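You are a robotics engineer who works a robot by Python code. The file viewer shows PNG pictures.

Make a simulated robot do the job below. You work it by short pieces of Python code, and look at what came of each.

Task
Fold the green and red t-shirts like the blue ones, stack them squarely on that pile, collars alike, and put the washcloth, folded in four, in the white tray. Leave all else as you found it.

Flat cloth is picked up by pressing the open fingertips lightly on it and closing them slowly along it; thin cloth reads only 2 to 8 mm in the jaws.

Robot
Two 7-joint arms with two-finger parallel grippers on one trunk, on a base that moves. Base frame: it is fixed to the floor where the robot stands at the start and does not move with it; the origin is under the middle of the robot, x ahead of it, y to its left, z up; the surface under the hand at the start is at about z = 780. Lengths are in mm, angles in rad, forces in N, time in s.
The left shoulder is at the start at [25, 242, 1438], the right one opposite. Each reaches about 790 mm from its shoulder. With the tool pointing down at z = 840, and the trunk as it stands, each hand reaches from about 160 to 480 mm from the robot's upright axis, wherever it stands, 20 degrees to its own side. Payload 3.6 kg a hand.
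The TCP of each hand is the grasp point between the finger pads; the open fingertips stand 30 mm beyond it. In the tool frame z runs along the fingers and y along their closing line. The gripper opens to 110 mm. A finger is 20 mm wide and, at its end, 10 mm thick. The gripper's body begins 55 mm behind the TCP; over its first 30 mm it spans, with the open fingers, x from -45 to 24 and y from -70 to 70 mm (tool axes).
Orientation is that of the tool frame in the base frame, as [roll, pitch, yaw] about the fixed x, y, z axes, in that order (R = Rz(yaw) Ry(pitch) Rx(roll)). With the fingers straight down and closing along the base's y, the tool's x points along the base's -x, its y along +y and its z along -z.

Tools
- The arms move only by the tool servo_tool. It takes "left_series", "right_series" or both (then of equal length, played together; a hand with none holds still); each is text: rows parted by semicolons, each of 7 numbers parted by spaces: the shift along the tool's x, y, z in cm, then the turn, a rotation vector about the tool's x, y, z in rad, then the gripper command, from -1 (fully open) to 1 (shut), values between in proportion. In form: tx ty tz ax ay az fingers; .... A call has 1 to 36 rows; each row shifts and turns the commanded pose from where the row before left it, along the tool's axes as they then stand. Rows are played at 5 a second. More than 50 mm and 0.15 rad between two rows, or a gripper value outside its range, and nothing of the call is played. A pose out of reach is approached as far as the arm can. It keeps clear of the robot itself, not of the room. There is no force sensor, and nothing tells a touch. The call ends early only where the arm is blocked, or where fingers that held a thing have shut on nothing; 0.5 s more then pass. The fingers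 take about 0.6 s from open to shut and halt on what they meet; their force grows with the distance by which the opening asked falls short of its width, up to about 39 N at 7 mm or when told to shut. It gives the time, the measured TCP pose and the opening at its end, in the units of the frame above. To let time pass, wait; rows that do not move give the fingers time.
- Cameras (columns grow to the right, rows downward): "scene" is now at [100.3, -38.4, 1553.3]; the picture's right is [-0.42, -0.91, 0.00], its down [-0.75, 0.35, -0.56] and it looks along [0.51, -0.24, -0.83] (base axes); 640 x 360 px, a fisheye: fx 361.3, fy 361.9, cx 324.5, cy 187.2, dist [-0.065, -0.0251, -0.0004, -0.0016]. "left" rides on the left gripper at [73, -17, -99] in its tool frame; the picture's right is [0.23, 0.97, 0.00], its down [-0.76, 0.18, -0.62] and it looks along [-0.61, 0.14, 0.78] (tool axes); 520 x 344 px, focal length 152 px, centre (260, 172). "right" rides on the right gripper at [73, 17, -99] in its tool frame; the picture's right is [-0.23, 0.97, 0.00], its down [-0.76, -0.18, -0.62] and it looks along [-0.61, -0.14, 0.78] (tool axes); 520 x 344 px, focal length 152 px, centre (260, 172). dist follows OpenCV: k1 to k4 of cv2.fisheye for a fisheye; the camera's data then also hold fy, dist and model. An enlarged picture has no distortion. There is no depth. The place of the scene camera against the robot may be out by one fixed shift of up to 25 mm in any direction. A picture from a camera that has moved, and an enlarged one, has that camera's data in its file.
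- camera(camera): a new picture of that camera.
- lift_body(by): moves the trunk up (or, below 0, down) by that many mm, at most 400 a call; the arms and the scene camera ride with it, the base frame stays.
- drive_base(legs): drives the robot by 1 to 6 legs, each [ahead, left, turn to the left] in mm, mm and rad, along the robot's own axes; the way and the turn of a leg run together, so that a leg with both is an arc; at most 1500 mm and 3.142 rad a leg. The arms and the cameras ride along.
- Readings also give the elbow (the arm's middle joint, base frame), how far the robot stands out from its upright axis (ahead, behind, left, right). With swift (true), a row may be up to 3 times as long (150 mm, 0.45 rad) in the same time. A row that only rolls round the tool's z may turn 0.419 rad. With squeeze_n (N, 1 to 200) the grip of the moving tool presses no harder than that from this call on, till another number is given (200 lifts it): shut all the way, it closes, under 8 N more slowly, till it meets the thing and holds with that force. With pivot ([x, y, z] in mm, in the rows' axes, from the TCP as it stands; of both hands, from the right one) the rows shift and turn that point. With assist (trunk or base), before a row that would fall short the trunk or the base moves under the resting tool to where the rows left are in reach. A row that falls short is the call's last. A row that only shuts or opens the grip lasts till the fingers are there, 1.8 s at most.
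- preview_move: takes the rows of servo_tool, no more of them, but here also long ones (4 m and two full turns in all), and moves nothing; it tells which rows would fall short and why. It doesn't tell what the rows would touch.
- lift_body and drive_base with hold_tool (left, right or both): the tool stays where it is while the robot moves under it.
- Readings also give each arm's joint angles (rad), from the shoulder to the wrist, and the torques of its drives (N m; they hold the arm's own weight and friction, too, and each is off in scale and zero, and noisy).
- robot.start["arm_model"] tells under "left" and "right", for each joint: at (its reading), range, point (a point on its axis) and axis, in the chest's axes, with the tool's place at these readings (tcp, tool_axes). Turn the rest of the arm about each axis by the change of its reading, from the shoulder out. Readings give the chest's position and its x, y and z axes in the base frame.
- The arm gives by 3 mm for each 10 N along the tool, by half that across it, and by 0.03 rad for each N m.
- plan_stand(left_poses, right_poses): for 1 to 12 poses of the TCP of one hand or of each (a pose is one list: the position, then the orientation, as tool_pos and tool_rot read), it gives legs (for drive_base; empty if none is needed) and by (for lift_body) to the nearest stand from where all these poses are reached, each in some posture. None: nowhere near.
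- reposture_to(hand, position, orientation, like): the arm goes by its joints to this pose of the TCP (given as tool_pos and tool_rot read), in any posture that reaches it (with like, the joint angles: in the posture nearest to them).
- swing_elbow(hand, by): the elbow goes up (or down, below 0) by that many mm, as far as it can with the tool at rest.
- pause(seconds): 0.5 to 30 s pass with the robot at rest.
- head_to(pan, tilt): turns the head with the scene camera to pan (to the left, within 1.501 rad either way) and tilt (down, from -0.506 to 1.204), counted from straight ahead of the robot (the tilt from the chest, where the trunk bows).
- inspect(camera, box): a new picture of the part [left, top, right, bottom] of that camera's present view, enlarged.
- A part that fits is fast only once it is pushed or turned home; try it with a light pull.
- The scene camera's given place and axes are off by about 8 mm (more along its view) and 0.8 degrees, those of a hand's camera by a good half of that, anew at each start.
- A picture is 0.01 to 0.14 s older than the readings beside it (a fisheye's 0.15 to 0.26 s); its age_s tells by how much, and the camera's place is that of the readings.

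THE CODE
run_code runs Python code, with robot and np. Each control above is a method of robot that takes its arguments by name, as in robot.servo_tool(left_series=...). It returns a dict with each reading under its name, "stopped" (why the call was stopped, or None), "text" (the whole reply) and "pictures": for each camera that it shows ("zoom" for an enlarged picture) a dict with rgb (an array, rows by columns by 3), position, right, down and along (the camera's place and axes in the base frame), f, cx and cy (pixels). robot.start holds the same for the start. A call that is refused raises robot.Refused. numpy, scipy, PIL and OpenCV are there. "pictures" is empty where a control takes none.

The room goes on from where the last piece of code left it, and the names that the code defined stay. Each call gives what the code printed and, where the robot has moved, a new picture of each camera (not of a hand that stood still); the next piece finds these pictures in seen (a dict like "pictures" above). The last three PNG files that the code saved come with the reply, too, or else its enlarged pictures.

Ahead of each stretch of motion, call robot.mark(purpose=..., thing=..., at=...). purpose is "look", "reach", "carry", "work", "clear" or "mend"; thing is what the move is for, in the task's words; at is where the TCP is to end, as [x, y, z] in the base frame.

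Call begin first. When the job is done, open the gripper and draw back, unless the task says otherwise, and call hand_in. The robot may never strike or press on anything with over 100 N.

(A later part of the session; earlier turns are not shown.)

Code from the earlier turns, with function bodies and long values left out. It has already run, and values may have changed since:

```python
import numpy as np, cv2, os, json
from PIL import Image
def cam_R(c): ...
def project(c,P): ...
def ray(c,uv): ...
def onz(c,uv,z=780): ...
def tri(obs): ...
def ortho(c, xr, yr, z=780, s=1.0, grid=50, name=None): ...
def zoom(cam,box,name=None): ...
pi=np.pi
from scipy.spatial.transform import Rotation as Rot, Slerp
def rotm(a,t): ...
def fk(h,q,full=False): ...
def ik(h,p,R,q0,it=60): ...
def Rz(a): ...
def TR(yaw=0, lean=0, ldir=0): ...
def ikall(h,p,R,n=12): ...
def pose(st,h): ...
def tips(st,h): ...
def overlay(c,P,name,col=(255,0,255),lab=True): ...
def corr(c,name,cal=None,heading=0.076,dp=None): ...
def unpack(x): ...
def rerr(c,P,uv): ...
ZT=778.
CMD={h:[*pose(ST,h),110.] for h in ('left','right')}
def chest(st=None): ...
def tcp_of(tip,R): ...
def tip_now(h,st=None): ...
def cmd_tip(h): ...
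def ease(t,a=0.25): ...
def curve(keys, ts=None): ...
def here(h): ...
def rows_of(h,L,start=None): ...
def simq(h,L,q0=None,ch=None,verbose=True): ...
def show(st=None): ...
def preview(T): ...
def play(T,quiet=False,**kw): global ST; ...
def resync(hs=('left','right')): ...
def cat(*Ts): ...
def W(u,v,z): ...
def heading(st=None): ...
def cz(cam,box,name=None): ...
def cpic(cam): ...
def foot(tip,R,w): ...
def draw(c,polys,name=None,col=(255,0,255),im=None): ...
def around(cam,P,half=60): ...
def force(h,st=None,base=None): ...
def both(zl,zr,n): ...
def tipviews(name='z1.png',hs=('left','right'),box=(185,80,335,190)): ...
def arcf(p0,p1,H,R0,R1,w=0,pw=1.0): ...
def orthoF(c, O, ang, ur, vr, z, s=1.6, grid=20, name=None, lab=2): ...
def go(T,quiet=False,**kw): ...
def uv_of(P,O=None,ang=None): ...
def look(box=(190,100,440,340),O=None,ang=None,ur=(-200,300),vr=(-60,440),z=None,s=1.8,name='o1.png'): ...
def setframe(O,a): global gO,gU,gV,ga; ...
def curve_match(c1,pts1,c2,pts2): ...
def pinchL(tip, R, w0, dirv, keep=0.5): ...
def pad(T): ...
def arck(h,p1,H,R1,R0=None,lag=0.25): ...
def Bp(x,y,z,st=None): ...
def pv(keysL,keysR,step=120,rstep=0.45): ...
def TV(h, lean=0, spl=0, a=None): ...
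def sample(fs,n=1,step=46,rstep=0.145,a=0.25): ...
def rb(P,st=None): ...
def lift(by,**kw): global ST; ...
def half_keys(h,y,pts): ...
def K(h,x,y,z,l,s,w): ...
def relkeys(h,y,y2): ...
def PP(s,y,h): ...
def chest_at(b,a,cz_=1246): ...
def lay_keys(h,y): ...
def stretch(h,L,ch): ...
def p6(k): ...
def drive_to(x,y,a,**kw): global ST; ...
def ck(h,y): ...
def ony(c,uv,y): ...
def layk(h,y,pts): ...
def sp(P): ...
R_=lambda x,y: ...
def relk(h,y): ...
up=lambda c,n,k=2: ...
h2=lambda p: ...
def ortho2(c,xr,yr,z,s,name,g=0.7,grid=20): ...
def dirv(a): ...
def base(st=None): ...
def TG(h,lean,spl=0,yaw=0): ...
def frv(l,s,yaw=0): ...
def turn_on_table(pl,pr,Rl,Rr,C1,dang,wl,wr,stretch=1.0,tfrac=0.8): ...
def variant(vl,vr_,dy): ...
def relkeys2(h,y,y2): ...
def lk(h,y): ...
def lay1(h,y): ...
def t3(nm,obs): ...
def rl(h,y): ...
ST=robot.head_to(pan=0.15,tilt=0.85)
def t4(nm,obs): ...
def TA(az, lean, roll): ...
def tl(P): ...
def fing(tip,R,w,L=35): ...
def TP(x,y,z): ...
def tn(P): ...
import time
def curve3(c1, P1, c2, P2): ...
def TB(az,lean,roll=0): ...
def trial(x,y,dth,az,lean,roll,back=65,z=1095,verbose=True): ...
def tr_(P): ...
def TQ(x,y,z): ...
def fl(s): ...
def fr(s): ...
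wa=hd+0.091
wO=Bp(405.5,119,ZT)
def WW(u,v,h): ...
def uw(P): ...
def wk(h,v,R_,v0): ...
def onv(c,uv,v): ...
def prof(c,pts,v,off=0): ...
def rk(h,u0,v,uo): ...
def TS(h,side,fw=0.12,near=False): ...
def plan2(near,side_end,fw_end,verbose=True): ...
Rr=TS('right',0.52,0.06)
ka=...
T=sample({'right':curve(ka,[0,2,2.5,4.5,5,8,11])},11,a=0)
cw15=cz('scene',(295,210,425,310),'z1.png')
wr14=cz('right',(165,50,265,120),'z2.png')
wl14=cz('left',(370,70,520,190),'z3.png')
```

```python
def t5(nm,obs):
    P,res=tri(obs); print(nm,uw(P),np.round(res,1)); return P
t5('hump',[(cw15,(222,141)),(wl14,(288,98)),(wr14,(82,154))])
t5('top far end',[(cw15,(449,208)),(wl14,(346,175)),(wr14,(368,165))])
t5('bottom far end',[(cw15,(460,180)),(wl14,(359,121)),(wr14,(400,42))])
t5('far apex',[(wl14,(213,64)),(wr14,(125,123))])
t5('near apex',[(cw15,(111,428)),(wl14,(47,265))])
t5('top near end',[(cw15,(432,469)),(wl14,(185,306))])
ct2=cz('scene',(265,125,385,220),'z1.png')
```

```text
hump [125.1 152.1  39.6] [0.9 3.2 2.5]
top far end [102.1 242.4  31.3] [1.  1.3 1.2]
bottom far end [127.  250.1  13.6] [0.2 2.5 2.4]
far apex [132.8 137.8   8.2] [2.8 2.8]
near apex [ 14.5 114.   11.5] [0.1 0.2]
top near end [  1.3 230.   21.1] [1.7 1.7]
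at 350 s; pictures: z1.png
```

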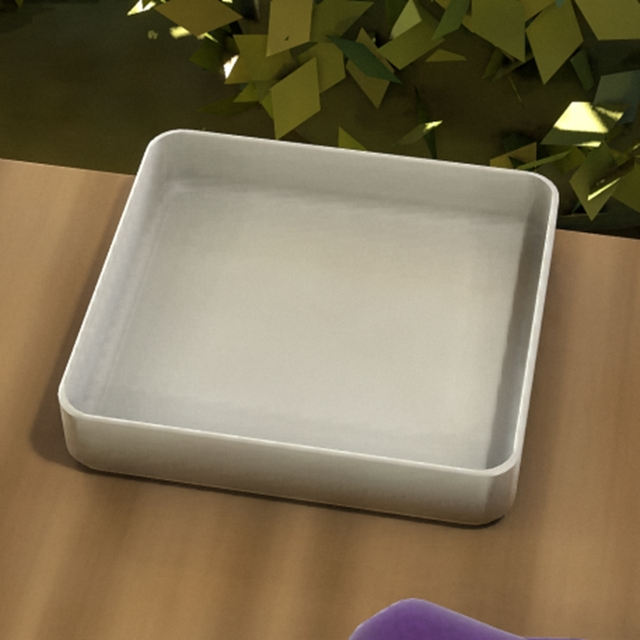

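```python
for z in (812,815):
    Q=[onz(ct2,uv,z) for uv in [(153,128),(560,176),(522,472),(55,412)]]; print([q.round() for q in Q],np.mean(Q,0).round(),rb(np.mean(Q,0)))
print([onz(ct2,uv,779.5).round() for uv in [(90,472),(490,524)]])
fa=wa-0.145; fU=np.array([np.cos(fa),np.sin(fa),0]); fV=np.array([np.sin(fa),-np.cos(fa),0])
def TF(side,fw): return rotm(fU,side)@TR(fa-pi,fw,fa)
apx=WW(68,122,0)
Rf=TF(-0.2,0.05); pf=apx+17*fV+[0,0,8.5]
kl=[here('left'),(pf-50*fV+[0,0,70],TF(-0.18,0.06),48),(pf+[0,0,32],Rf,49),(pf,Rf,49)]
Rrest=TS('right',0.3,0.25)
kr=[here('right'),(WW(-20,380,130),Rrest,20),(WW(-30,390,132),Rrest,20),(WW(-30,390,132),Rrest,20)]
ts=[0,4.5,7.5,10]
T=sample({'left':curve(kl,ts),'right':curve(kr,ts)},9,a=0.15)
print(len(T['left']),preview(T))
robot.mark(purpose='reach',thing='washcloth',at=[float(v) for v in tcp_of(pf,Rf)])
r=go(T)
cw15=cz('scene',(280,210,410,310),'z1.png')
wl13=cz('left',(180,60,380,200),'z3.png')
```

```text
[array([1045., -196.,  812.]), array([1059., -374.,  812.]), array([ 897., -388.,  812.]), array([ 881., -210.,  812.])] [ 971. -292.  812.] [696.6 106.7]
[array([1042., -197.,  815.]), array([1056., -374.,  815.]), array([ 895., -388.,  815.]), array([ 878., -212.,  815.])] [ 968. -293.  815.] [693.7 106.3]
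[array([ 880., -221.,  780.]), array([ 895., -379.,  780.])]
11 every row is in reach
left tip [ 766.3 -360.9  788.8] cmd [ 766.2 -360.6  786.5] w 49.6 q [0.988, 0.358, -1.309, 1.36, 1.464, -1.471, -1.815] tq [10.47, 2.22, 3.76, 2.03, -0.34, -0.33, 0.02]
right tip [ 726.8 -626.8  909.8] cmd [ 726.3 -626.4  910. ] w 19.6 q [0.267, 0.18, -0.026, 2.133, 2.592, 2.639, -0.846] tq [5.7, 1.5, 1.18, 5.41, 0.26, 0.02, 0.0]
at 352 s; pictures: scene, right, left, z1.png, z3.png
```

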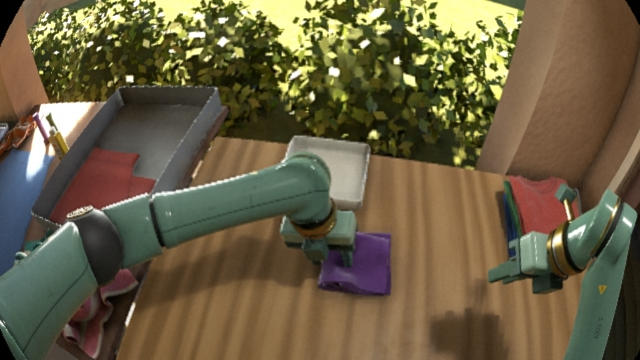

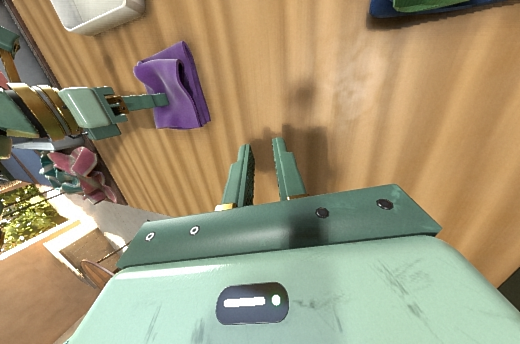

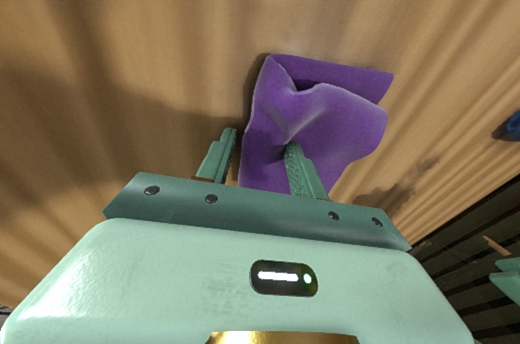

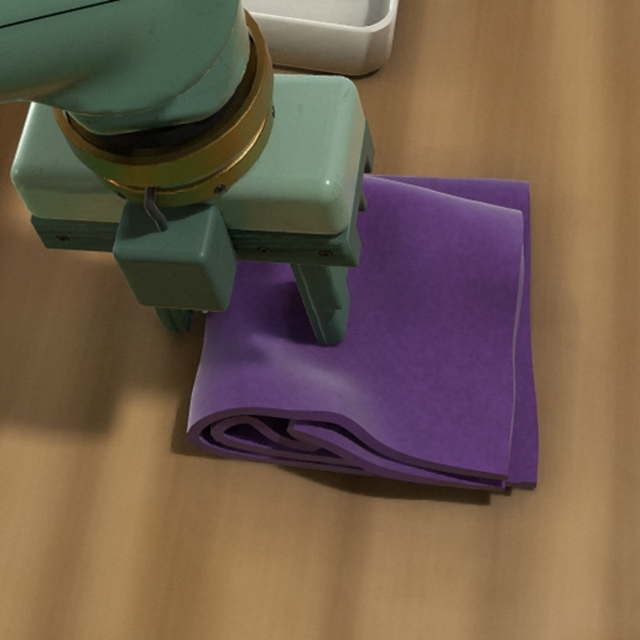

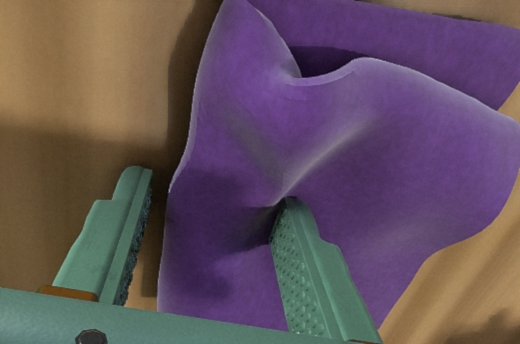

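```python
L=pinchL(pf+[0,0,0.5],Rf,49,fV,0.36)
robot.mark(purpose='reach',thing='washcloth',at=[float(v) for v in tcp_of(L[-1][0],Rf)])
r=go({'left':L})
wl12=cz('left',(180,60,380,200),'z2.png')
if r and ST['left_width']>4:
    T=sample({'left':curve([here('left'),(cmd_tip('left')+6*fV+[0,0,38],TF(-0.18,0.08),0)])},3)
    robot.mark(purpose='carry',thing='washcloth',at=[float(v) for v in tcp_of(*T['left'][-1][:2])])
    r=go(T)
cw15=cz('scene',(280,210,410,310),'z1.png')
wl13=cz('left',(180,50,380,190),'z3.png')
```

```text
left tip [ 767.8 -376.1  792. ] cmd [ 767.3 -377.5  787. ] w 10.4 q [0.998, 0.318, -1.318, 1.344, 1.456, -1.485, -1.777] tq [8.94, -0.45, 1.92, 1.23, -0.09, 0.1, -0.02]
right tip [ 726.3 -626.4  909.9] cmd [ 726.3 -626.4  910. ] w 19.6 q [0.265, 0.18, -0.026, 2.133, 2.592, 2.641, -0.845] tq [6.22, 2.01, 1.75, 5.47, 0.24, 0.03, -0.02]
left tip [ 768.6 -382.7  824.5] cmd [ 767.8 -383.5  825. ] w 9.6 q [1.047, 0.333, -1.326, 1.447, 1.478, -1.569, -1.658] tq [14.01, 0.39, 6.01, 3.23, -0.07, 0.13, -0.04]
right tip [ 727.4 -626.6  909.5] cmd [ 726.3 -626.4  910. ] w 19.6 q [0.267, 0.182, -0.026, 2.133, 2.592, 2.641, -0.845] tq [6.03, 1.21, 1.98, 5.27, 0.26, 0.04, -0.08]
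at 355 s; pictures: scene, left, z2.png, z1.png, z3.png
```

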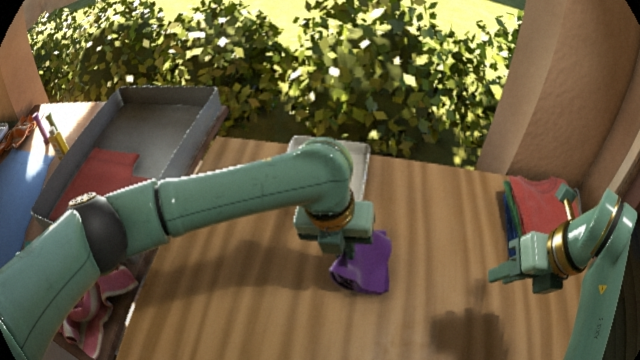

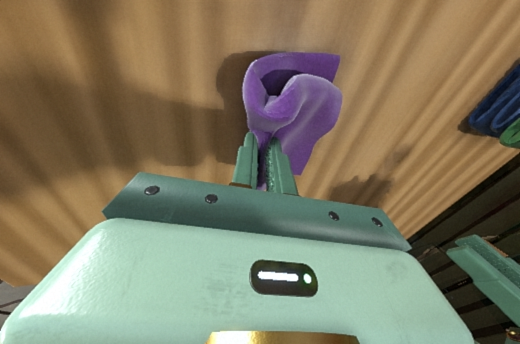

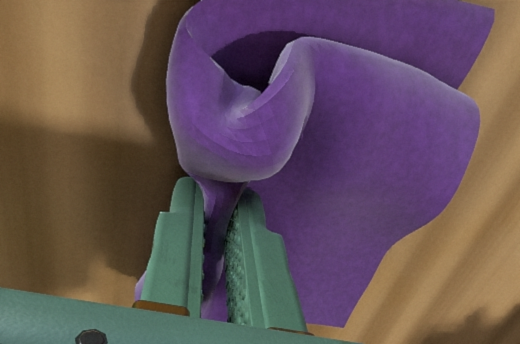

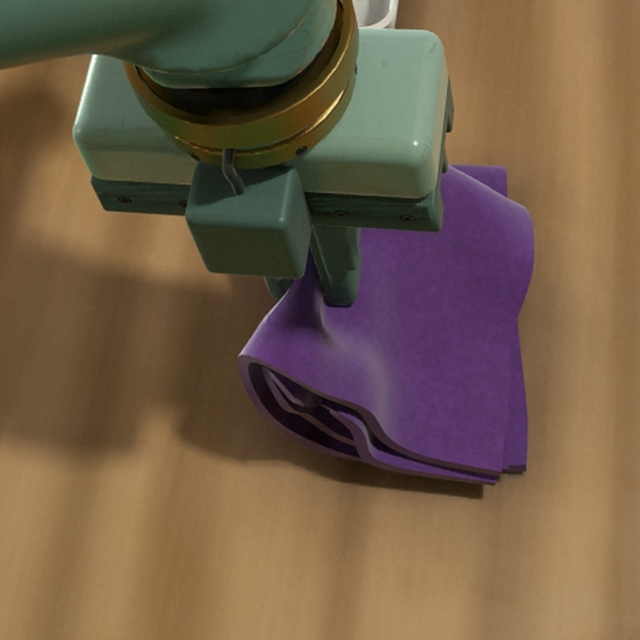

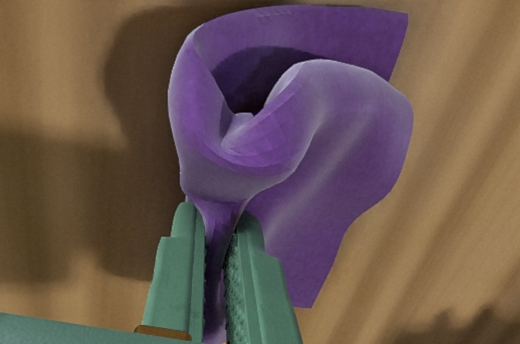

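```python
ta=0.088; TO=np.array([887.5,-300.,ZT]); tU=np.array([np.cos(ta),np.sin(ta),0]); tL=np.array([-np.sin(ta),np.cos(ta),0])
def TT(s,y,h): return TO+s*tU+y*tL+[0,0,h]
def st_(P): return np.array([(P-TO)@tU,(P-TO)@tL,P[2]-ZT]).round(1)
Rt=TV('left',0.75,0.05,ta)
sl=Slerp([0,1],Rot.from_matrix([CMD['left'][1],Rt]))
p0=cmd_tip('left')
ka=[here('left'),(p0+20*fV+[8,0,70],sl(0.2).as_matrix(),0),(TT(-45,-50,160),sl(0.62).as_matrix(),0),(TT(80,0,158),Rt,0)]
T=sample({'left':curve(ka,[0,3,7.5,13])},13,a=0.15)
T2=sample({'left':curve([(TT(80,0,158),Rt,0),(TT(120,0,110),TV('left',0.8,0.05,ta),0),(TT(50,0,28),TV('left',0.7,0.05,ta),0)])},8)
print(len(T['left']),preview(cat(T,T2)))
robot.mark(purpose='carry',thing='washcloth',at=[float(v) for v in tcp_of(*T['left'][-1][:2])])
r=go(T)
time.sleep(2)
cw15=cz('scene',(250,100,400,230),'z1.png')
wl13=cz('left',(170,40,370,190),'z3.png')
wr13=cz('right',(0,0,260,200),'z2.png')
```

```text
16 every row is in reach
left tip [ 967.8 -292.2  935.8] cmd [ 967.2 -293.   936. ] w 9.2 q [1.093, 0.284, -1.054, 1.229, 0.798, -1.276, -0.389] tq [16.73, 0.26, 5.78, 3.54, -0.53, 0.17, 0.23]
right tip [ 727.3 -626.4  909.3] cmd [ 726.3 -626.4  910. ] w 19.6 q [0.267, 0.182, -0.026, 2.133, 2.592, 2.641, -0.845] tq [6.74, 1.71, 1.42, 5.67, 0.31, 0.04, 0.04]
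at 360 s; pictures: scene, left, z1.png, z3.png, z2.png
```

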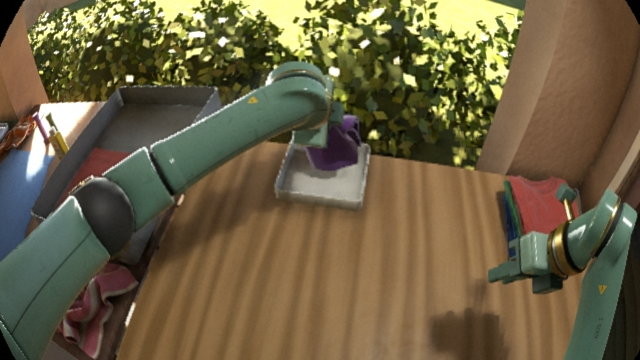

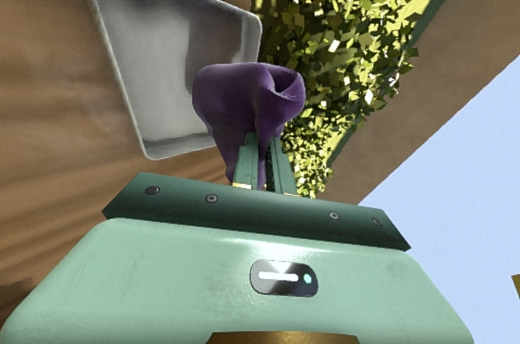

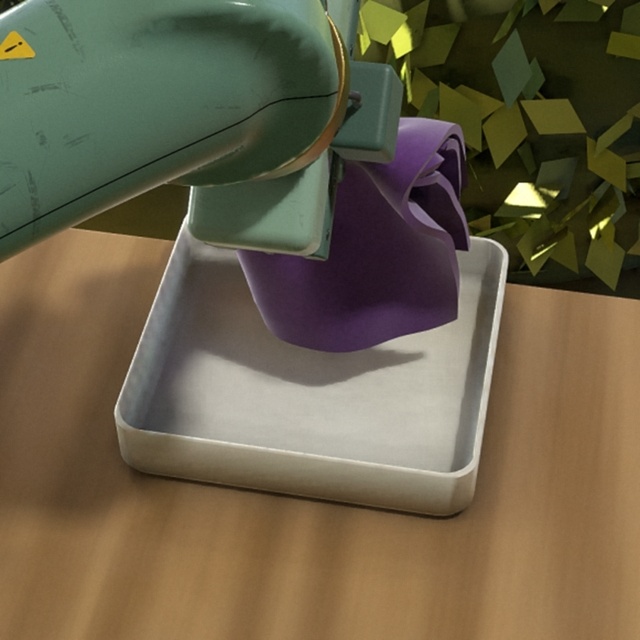

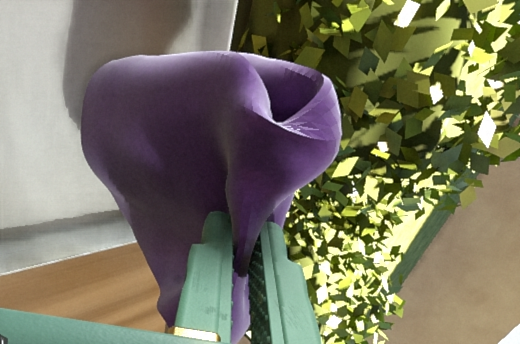

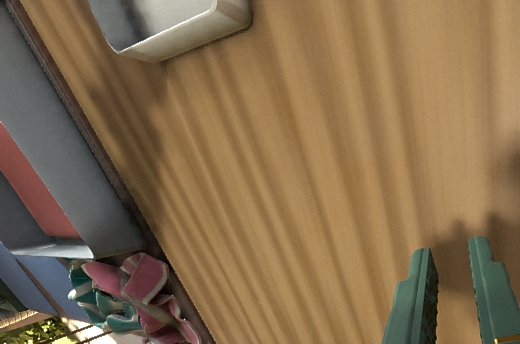

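```python
cw17=cz('scene',(295,108,375,180),'z1.png')
wl14=cz('left',(180,50,340,200),'z3.png')
e=curve3(cw15,[(458,320),(420,332),(345,351),(280,340),(240,255)],wl13,[(165,330),(158,300),(135,235),(100,175),(82,130),(85,90),(110,62),(200,52),(245,55)]); print([st_(p) for p in e])
print(st_(cmd_tip('left')))
print([st_(onz(ct2,uv,783)) for uv in [(180,195),(525,225),(330,205)]],[st_(onz(ct2,uv,813)) for uv in [(340,152),(290,440),(105,270),(536,320)]])
```

```text
(458, 320) [ 993. -359.  813.] [711.5  37.9] 0.2
(420, 332) [ 983. -341.  809.] [703.2  56.6] 0.2
(345, 351) [ 965. -306.  804.] [689.9  93.7] 0.1
(280, 340) [ 959. -274.  811.] [687.  126.3] 0.8
(240, 255) [ 918. -269.  906.] [646.5 135.9] 0.1
[array([100. , -68.1,  34.6]), array([ 91.3, -49.6,  31.4]), array([ 77.2, -12.8,  25.6]), array([73.5, 19.7, 32.9]), array([ 32.7,  28.4, 127.8])]
[ 80.   0. 158.]
[array([156.3,  77.4,   5. ]), array([162.7, -75.9,   5. ]), array([161. ,  10.5,   5. ])] [array([163.1,   6.4,  35. ]), array([ 1.6, -1.2, 35. ]), array([77.1, 89.1, 35. ]), array([ 78.4, -86.3,  35. ])]
at 360 s; pictures: z1.png, z3.png
```

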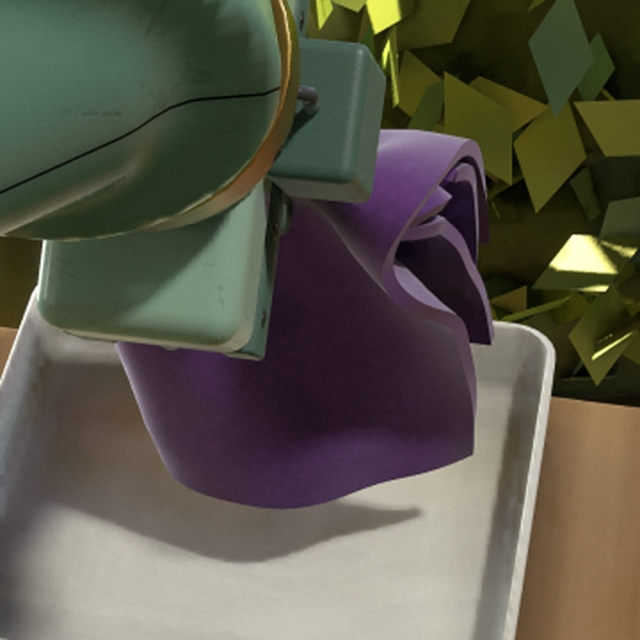

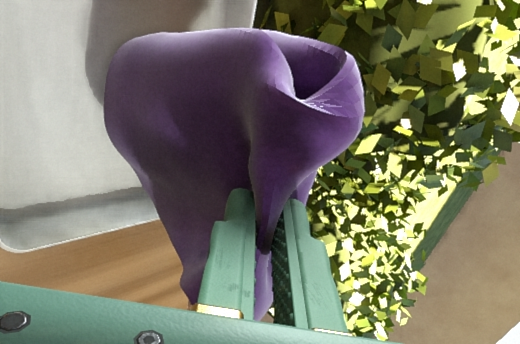

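```python
print(ST['left_width'],st_(cmd_tip('left')))
cw17=cz('scene',(295,108,375,180),'z1.png')
wl14=cz('left',(180,50,340,200),'z3.png')
wl15=cz('left',(200,140,280,195),'z2.png')
for nm,uv in [('outer bottom corner',(472,455)),('inner bottom corner',(492,343)),('top corner',(487,240)),('low mid',(285,508)),('low left',(185,485))]:
    print(nm,[st_(onz(cw17,uv,ZT+h_)) for h_ in (30,50,70,90,110)])
# epipolar lines of those corners in the hand picture
im=draw(wl14,[np.array([onz(cw17,uv,ZT+h_) for h_ in (20,120)]) for uv in [(472,455),(492,343),(285,508),(185,485)]])
for uv in [(472,455),(492,343),(285,508),(185,485)]:
    for h_ in (30,50,70,90):
        q=project(wl14,onz(cw17,uv,ZT+h_)[None])[0]; cv2.circle(im,(int(q[0]),int(q[1])),2,(255,255,0),-1)
Image.fromarray(im).resize((1040,688),Image.LANCZOS).save('z3.png')
```

```text
9.2 [ 80.   0. 158.]
outer bottom corner [array([105.4, -67. ,  30. ]), array([ 85.7, -67.9,  50. ]), array([ 66. , -68.8,  70. ]), array([ 46.3, -69.6,  90. ]), array([ 26.6, -70.5, 110. ])]
inner bottom corner [array([158.9, -67.8,  30. ]), array([137.2, -68.7,  50. ]), array([115.6, -69.5,  70. ]), array([ 94. , -70.3,  90. ]), array([ 72.3, -71.2, 110. ])]
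top corner [array([211.1, -60.5,  30. ]), array([187.6, -61.6,  50. ]), array([164.1, -62.8,  70. ]), array([140.5, -63.9,  90. ]), array([117., -65., 110.])]
low mid [array([ 72.3, -11.3,  30. ]), array([ 53.8, -14.2,  50. ]), array([ 35.3, -17.1,  70. ]), array([ 16.8, -20. ,  90. ]), array([ -1.7, -22.9, 110. ])]
low left [array([76.9, 21.8, 30. ]), array([58.3, 17.7, 50. ]), array([39.6, 13.6, 70. ]), array([20.9,  9.5, 90. ]), array([  2.2,   5.4, 110. ])]
at 360 s; pictures: z1.png, z2.png, z3.png
```

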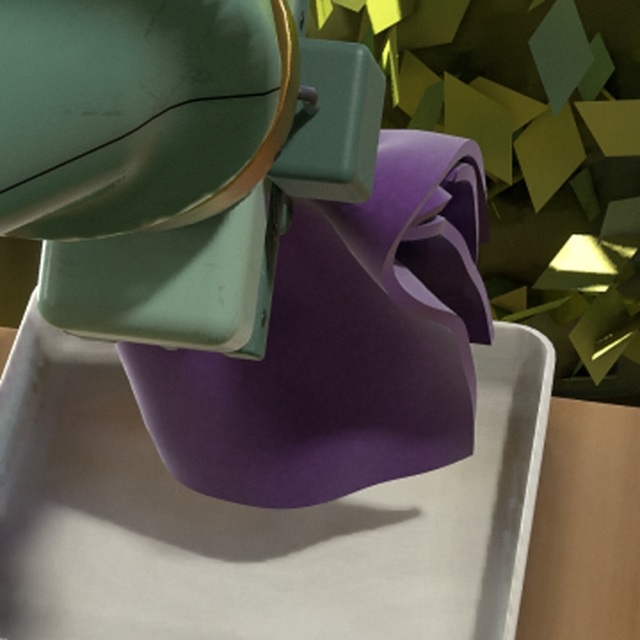

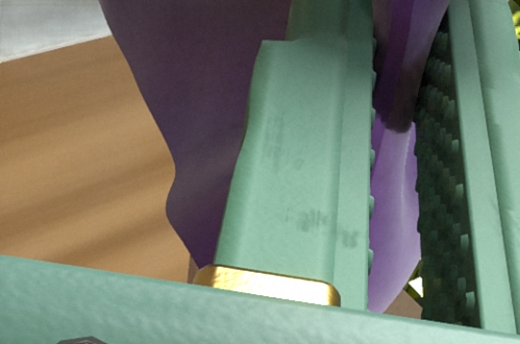

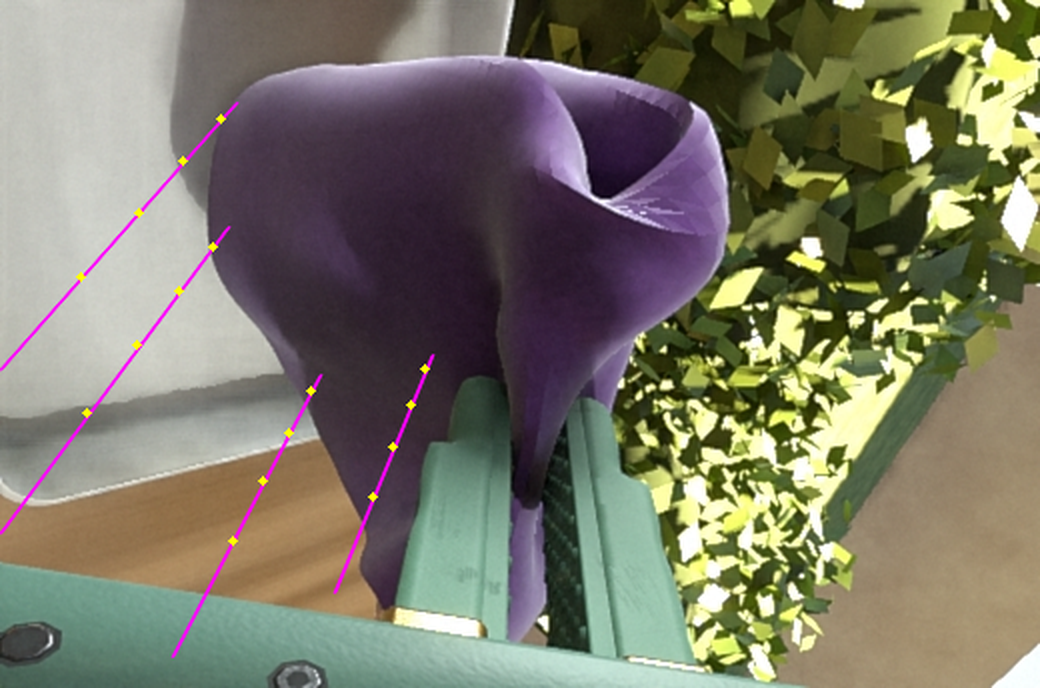

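```python
def tk(pts,y): return [here('left')]+[(TT(s,y,h_),TV('left',l,0.05,ta),0) for s,h_,l in pts]
for lm in (0.82,0.9,0.98):
    ka=tk([(135,162,lm-0.03),(158,152,lm),(140,135,lm-0.03),(110,122,0.8),(90,98,0.75)],8)
    T=sample({'left':curve(ka,[0,3,5,7,9,11.5])},12,a=0.12)
    t=preview(T); print(lm,len(T['left']),t[:200])
    if 'every row' in t: break
robot.mark(purpose='carry',thing='washcloth',at=[float(v) for v in tcp_of(*T['left'][-1][:2])])
r=go(T)
cw17=cz('scene',(275,115,385,215),'z1.png')
wl14=cz('left',(170,40,370,190),'z3.png')
```

```text
0.82 12 every row is in reach
left tip [ 976.3 -282.9  875.2] cmd [ 976.4 -284.1  876. ] w 9.2 q [1.042, 0.232, -1.075, 1.031, 0.684, -1.052, -0.478] tq [16.73, -0.13, 4.79, 3.62, -0.27, 0.16, 0.12]
right tip [ 727.2 -626.4  909.4] cmd [ 726.3 -626.4  910. ] w 19.6 q [0.267, 0.182, -0.026, 2.133, 2.592, 2.641, -0.845] tq [5.91, 1.95, 1.62, 4.94, 0.29, 0.03, -0.01]
at 362 s; pictures: scene, left, z1.png, z3.png
```

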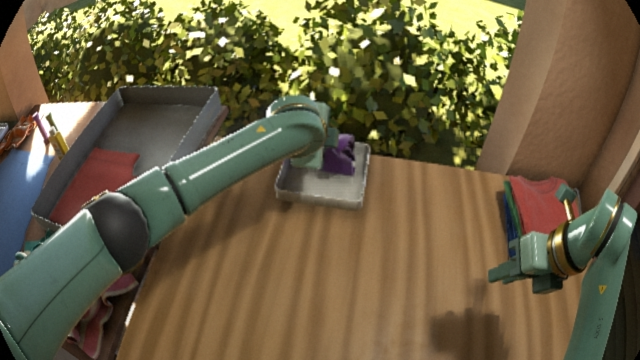

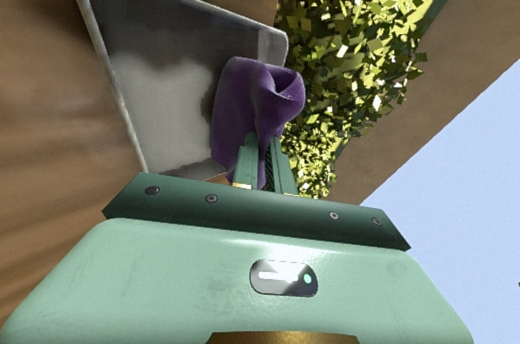

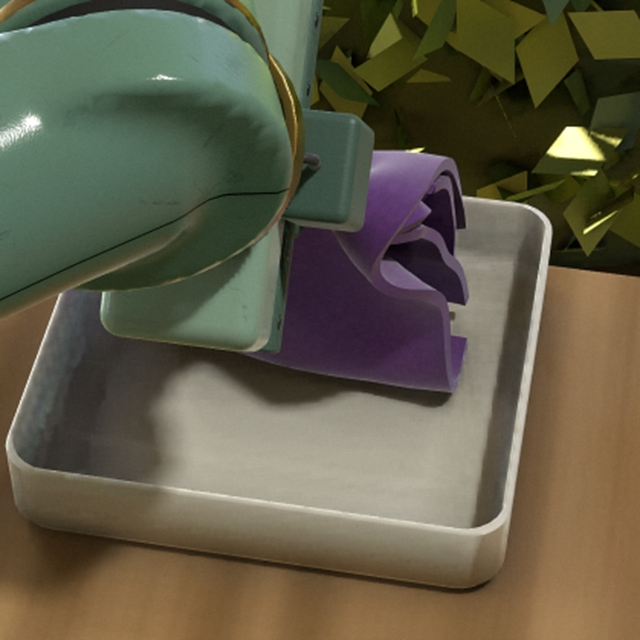

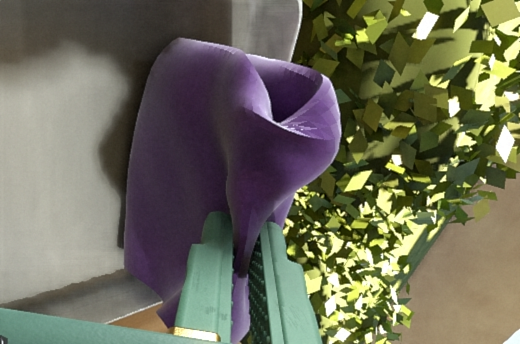

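```python
cw18=cz('scene',(325,128,375,185),'z1.png')
for nm,uv in [('outer corner',(467,338)),('bend',(452,391)),('bend left',(255,358)),('inner corner',(465,303)),('top corner',(465,230)),('top corner2',(455,255))]:
    print(nm,[st_(onz(cw17,uv,ZT+h_)) for h_ in (8,14,22,35,50)])
print([st_(onz(wl14,uv,ZT+12)) for uv in [(125,270),(130,170),(155,60),(178,40)]])
print('rim',[st_(onz(cw17,uv,ZT+35)) for uv in [(250,503),(530,340),(490,199)]])
```

```text
outer corner [array([114.1, -62.5,   8. ]), array([108.3, -62.8,  14. ]), array([100.6, -63.2,  22. ]), array([ 88.1, -63.8,  35. ]), array([ 73.7, -64.6,  50. ])]
bend [array([ 85.6, -60.1,   8. ]), array([ 80.1, -60.4,  14. ]), array([ 72.8, -60.8,  22. ]), array([ 61. , -61.5,  35. ]), array([ 47.3, -62.3,  50. ])]
bend left [array([90.1, 16.5,  8. ]), array([84.6, 15.4, 14. ]), array([77.2, 13.9, 22. ]), array([65.2, 11.4, 35. ]), array([51.4,  8.6, 50. ])]
inner corner [array([132.9, -59.5,   8. ]), array([126.9, -59.8,  14. ]), array([118.9, -60.3,  22. ]), array([106., -61.,  35.]), array([ 91.1, -61.8,  50. ])]
top corner [array([174.3, -54.7,   8. ]), array([167.9, -55.1,  14. ]), array([159.3, -55.6,  22. ]), array([145.4, -56.4,  35. ]), array([129.4, -57.4,  50. ])]
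top corner2 [array([159.1, -52.4,   8. ]), array([152.9, -52.8,  14. ]), array([144.5, -53.4,  22. ]), array([131. , -54.3,  35. ]), array([115.4, -55.3,  50. ])]
[array([ 85.7, -66.3,  12. ]), array([88.3,  1.4, 12. ]), array([100.2,  52.7,  12. ]), array([112. ,  61.5,  12. ])]
rim [array([-2.3,  0.7, 35. ]), array([ 90.9, -86.8,  35. ]), array([164.6, -64.1,  35. ])]
at 362 s; pictures: z1.png
```

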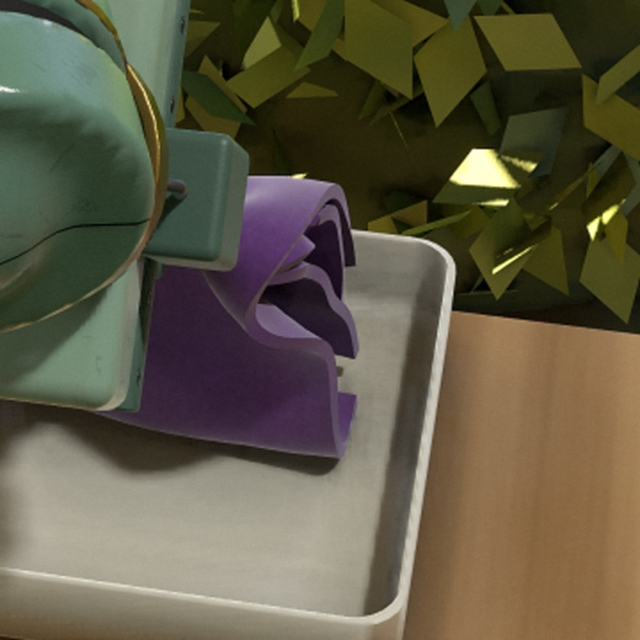

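```python
ka=tk([(100,126,0.78),(124,134,0.8),(140,128,0.8),(132,116,0.8),(114,98,0.77),(101,82,0.74)],9)
T=sample({'left':curve(ka,[0,2,3.7,5.5,7,8.7,10.5])},11,a=0.1)
robot.mark(purpose='carry',thing='washcloth',at=[float(v) for v in tcp_of(*T['left'][-1][:2])])
r=go(T)
cw17=cz('scene',(275,115,385,215),'z1.png')
wl14=cz('left',(170,40,370,190),'z3.png')
ortho_=orthoF(cw17,TO,ta,(-20,190),(-100,110),ZT+9,s=3.6,grid=10,name='o1.png')
```

```text
left tip [ 988.1 -281.8  859.9] cmd [ 987.3 -282.2  860. ] w 8.9 q [1.059, 0.173, -1.073, 0.878, 0.677, -0.951, -0.559] tq [17.22, -0.41, 4.18, 3.61, -0.21, 0.29, 0.13]
right tip [ 727.3 -626.5  909.3] cmd [ 726.3 -626.4  910. ] w 19.6 q [0.267, 0.182, -0.026, 2.133, 2.592, 2.641, -0.845] tq [6.31, 1.77, 1.77, 5.15, 0.27, 0.09, 0.04]
at 366 s; pictures: scene, left, z1.png, z3.png, o1.png
```

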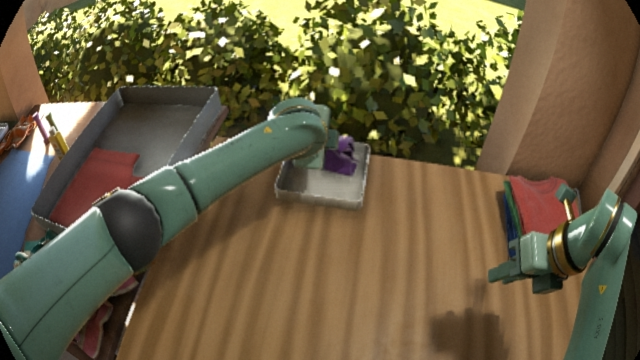

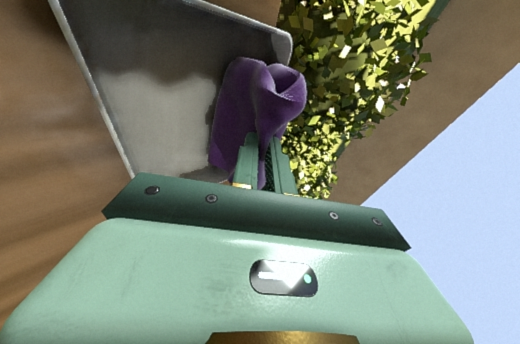

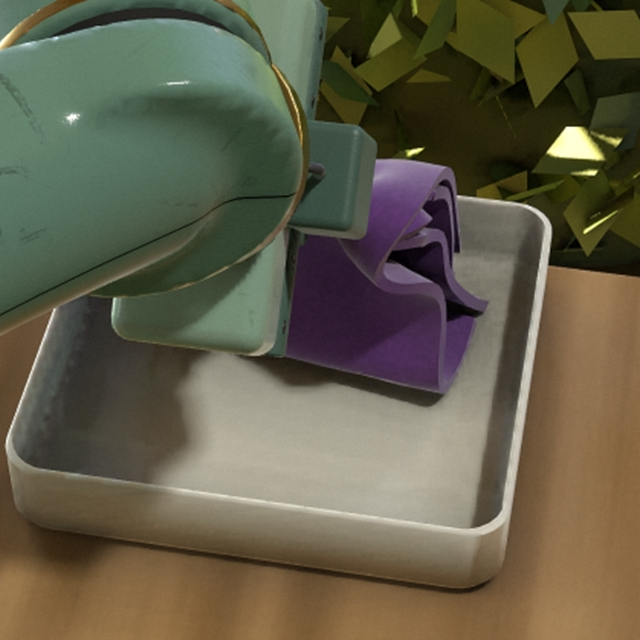

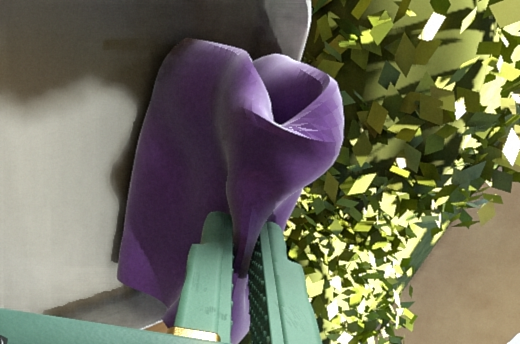

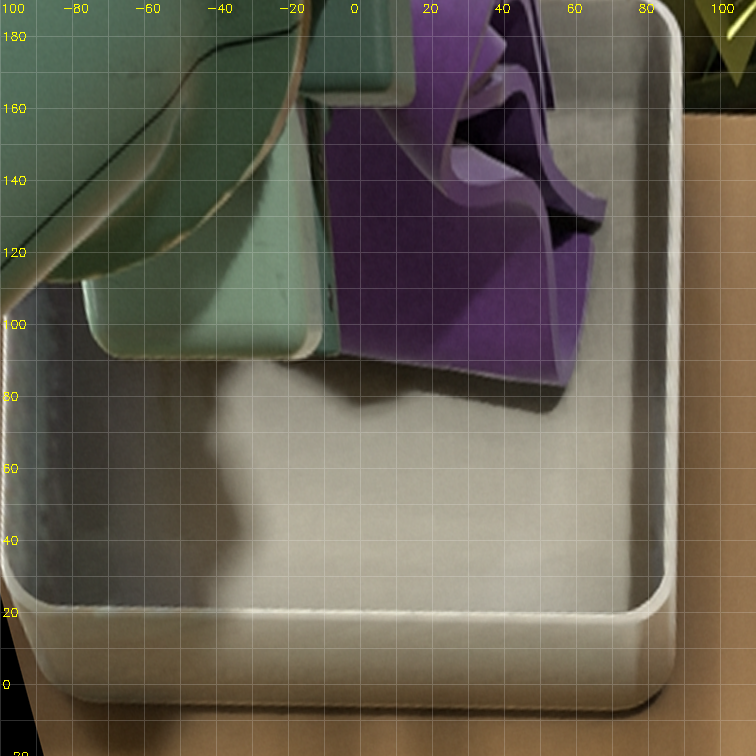

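```python
ka=tk([(80,60,0.72),(60,32,0.68)],7)
T=sample({'left':curve(ka)},6)
robot.mark(purpose='carry',thing='washcloth',at=[float(v) for v in tcp_of(*T['left'][-1][:2])])
r=go(T)
cw17=cz('scene',(275,115,385,215),'z1.png')
wl14=cz('left',(180,40,380,190),'z3.png')
ortho_=orthoF(cw17,TO,ta,(-20,190),(-100,110),ZT+12,s=3.6,grid=10,name='o1.png')
```

```text
left tip [ 947.8 -287.3  810.7] cmd [ 946.7 -287.8  810. ] w 8.9 q [0.97, 0.218, -1.122, 0.969, 0.658, -0.967, -0.473] tq [15.04, -0.03, 4.0, 3.36, -0.3, 0.2, 0.09]
right tip [ 727.3 -626.5  909.4] cmd [ 726.3 -626.4  910. ] w 19.6 q [0.267, 0.183, -0.026, 2.135, 2.592, 2.642, -0.845] tq [6.22, 1.51, 2.04, 4.91, 0.25, -0.04, 0.01]
at 367 s; pictures: scene, left, z1.png, z3.png, o1.png
```

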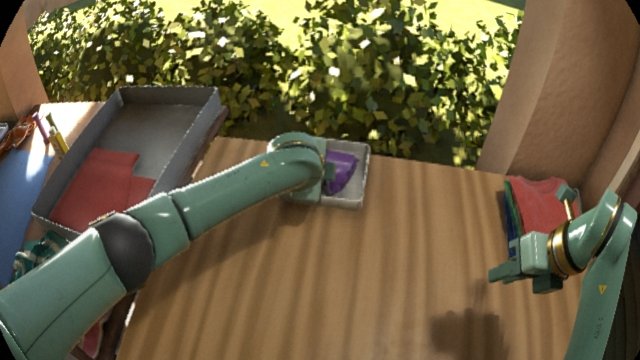

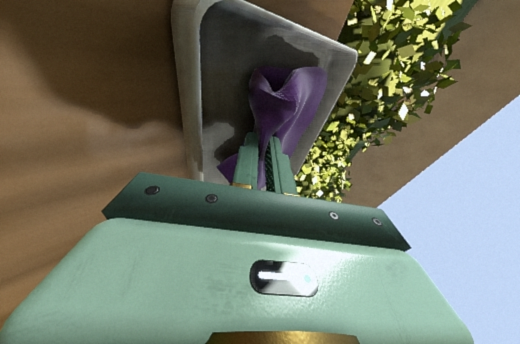

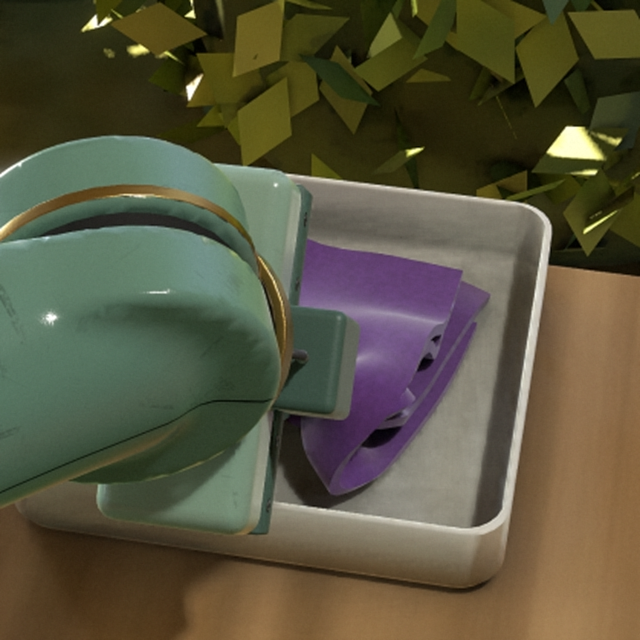

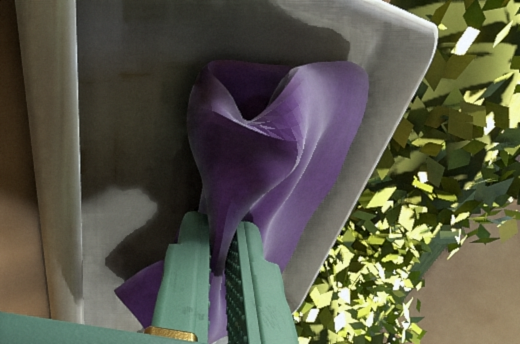

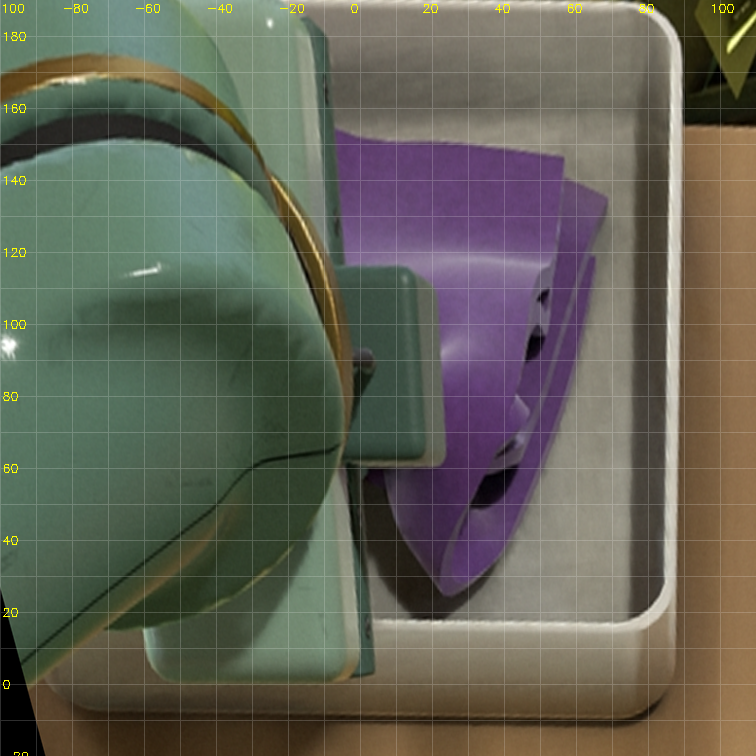

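```python
L=[(TT(59,7,30),TV('left',0.66,0.05,ta),0),(TT(56,7,30),TV('left',0.63,0.05,ta),16),(TT(52,7,30),TV('left',0.58,0.05,ta),26),(TT(48,7,31),TV('left',0.54,0.05,ta),36),(TT(48,7,31),TV('left',0.54,0.05,ta),36)]
robot.mark(purpose='clear',thing='washcloth',at=[float(v) for v in tcp_of(*L[-1][:2])])
r=go({'left':L})
cw17=cz('scene',(275,115,385,215),'z1.png')
wl14=cz('left',(180,40,380,190),'z3.png')
```

```text
left tip [ 935.4 -288.   809.6] cmd [ 934.7 -288.8  809. ] w 35.9 q [1.005, 0.194, -1.093, 0.93, 0.853, -1.119, -0.548] tq [15.68, -0.37, 4.0, 3.78, -0.29, 0.17, 0.04]
right tip [ 727.3 -626.4  909.3] cmd [ 726.3 -626.4  910. ] w 19.6 q [0.267, 0.183, -0.026, 2.135, 2.592, 2.642, -0.845] tq [5.83, 2.11, 1.9, 5.16, 0.34, 0.06, -0.01]
at 369 s; pictures: scene, left, z1.png, z3.png
```

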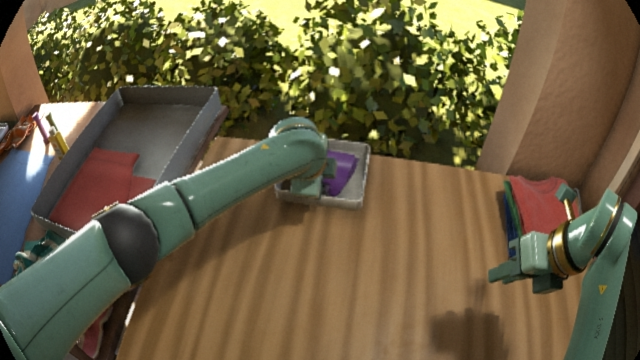

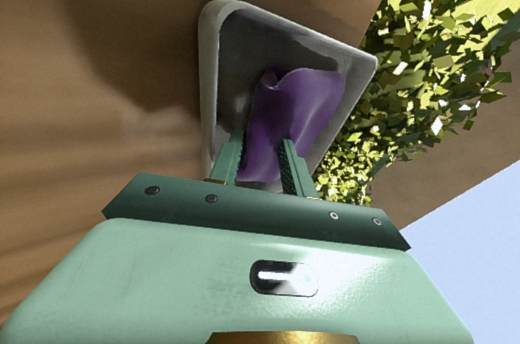

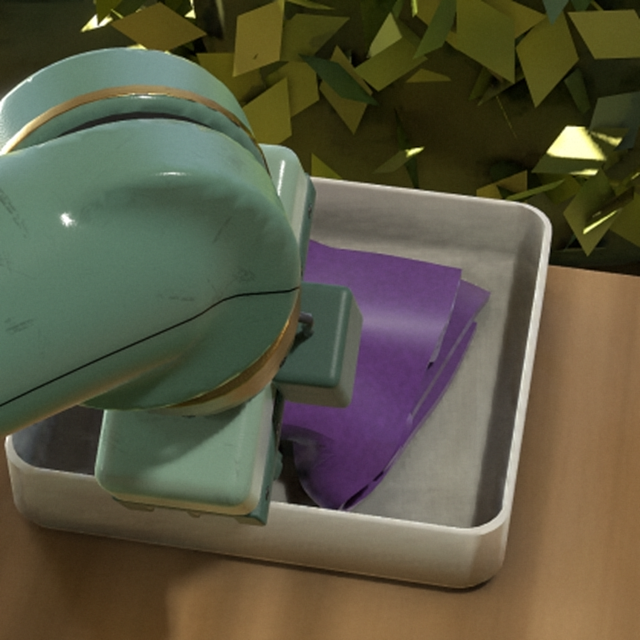

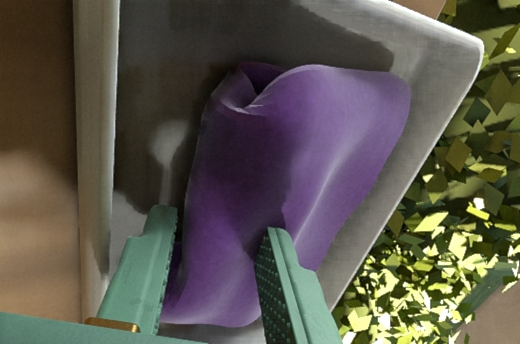

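```python
ka=[here('left'),(TT(46,7,70),TV('left',0.54,0.05,ta),36),(TT(10,25,125),TV('left',0.54,0.08,ta),40),(TT(-130,110,170),TV('left',0.5,0.12,ta),44)]
T=sample({'left':curve(ka)},9)
robot.mark(purpose='clear',thing='washcloth',at=[float(v) for v in tcp_of(*T['left'][-1][:2])])
r=go(T)
cw17=cz('scene',(270,120,380,220),'z1.png')
wl14=cz('left',(240,60,380,190),'z3.png')
ortho_=orthoF(cw17,TO,ta,(-20,190),(-110,110),ZT+18,s=3.6,grid=10,name='o1.png')
```

```text
left tip [ 748.9 -201.1  947.8] cmd [ 748.3 -201.9  948. ] w 44.8 q [0.827, 0.925, -0.927, 2.133, 1.265, -1.634, -0.119] tq [9.38, 5.79, 6.25, 2.49, -0.26, 0.14, -0.01]
right tip [ 727.2 -626.5  909.3] cmd [ 726.3 -626.4  910. ] w 19.6 q [0.267, 0.182, -0.026, 2.135, 2.592, 2.642, -0.845] tq [5.89, 2.73, 1.64, 5.29, 0.22, 0.03, -0.01]
at 371 s; pictures: scene, left, z1.png, z3.png, o1.png
```

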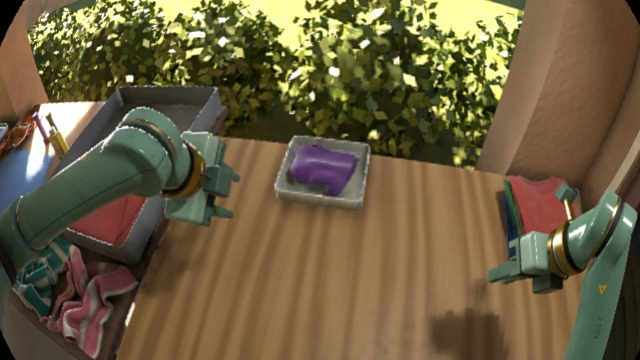

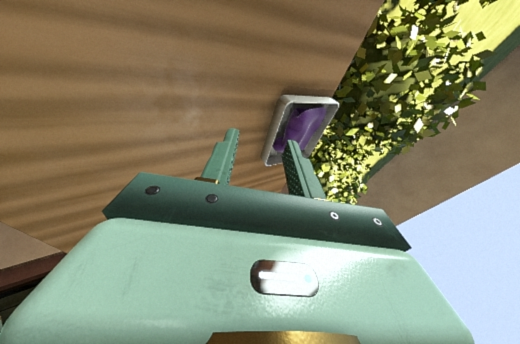

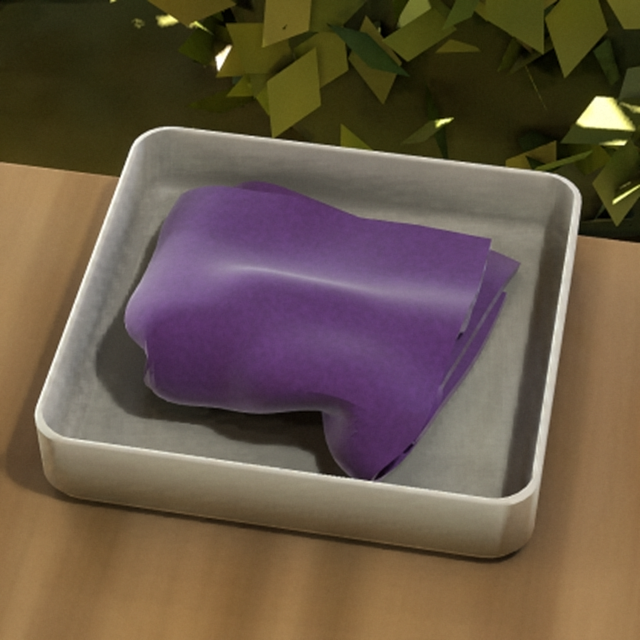

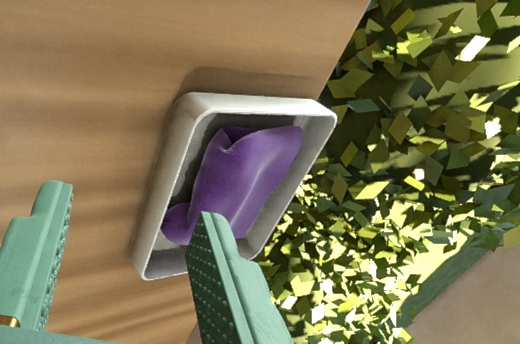

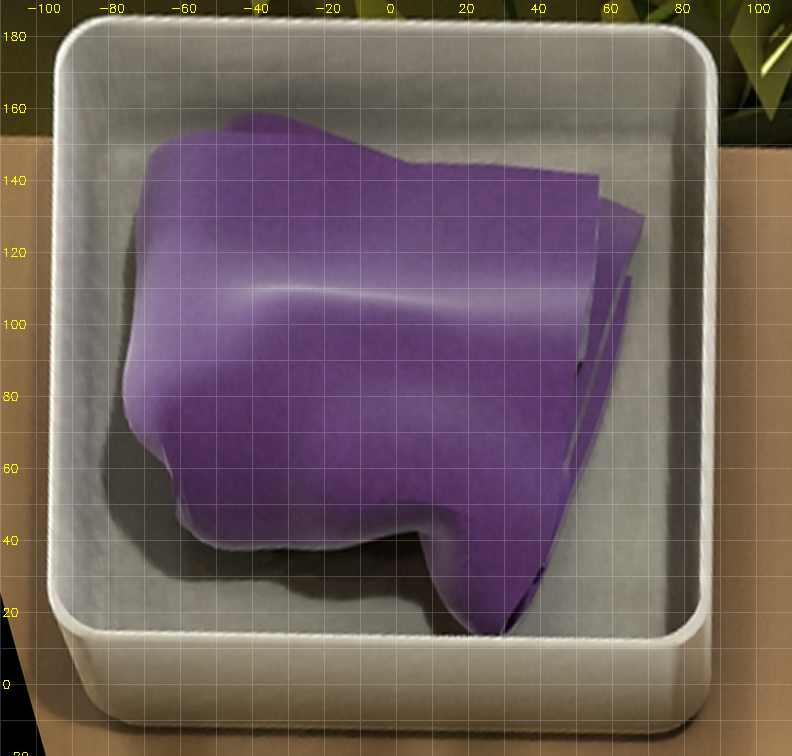

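```python
cw19=cz('scene',(315,140,370,200),'z1.png')
wl16=cz('left',(265,95,340,165),'z2.png')
wr16=cz('right',(0,0,200,130),'z3.png')
print(st_(cmd_tip('right')),st_(np.array(wr16['position'])),st_(np.array(wl16['position'])),st_(np.array(cw19['position'])))
```

```text
[-189.3 -311.   132. ] [-144.7 -360.5  260.5] [-202.3  194.7  267.6] [-438.1  -90.9  581.1]
at 371 s; pictures: z1.png, z2.png, z3.png
```

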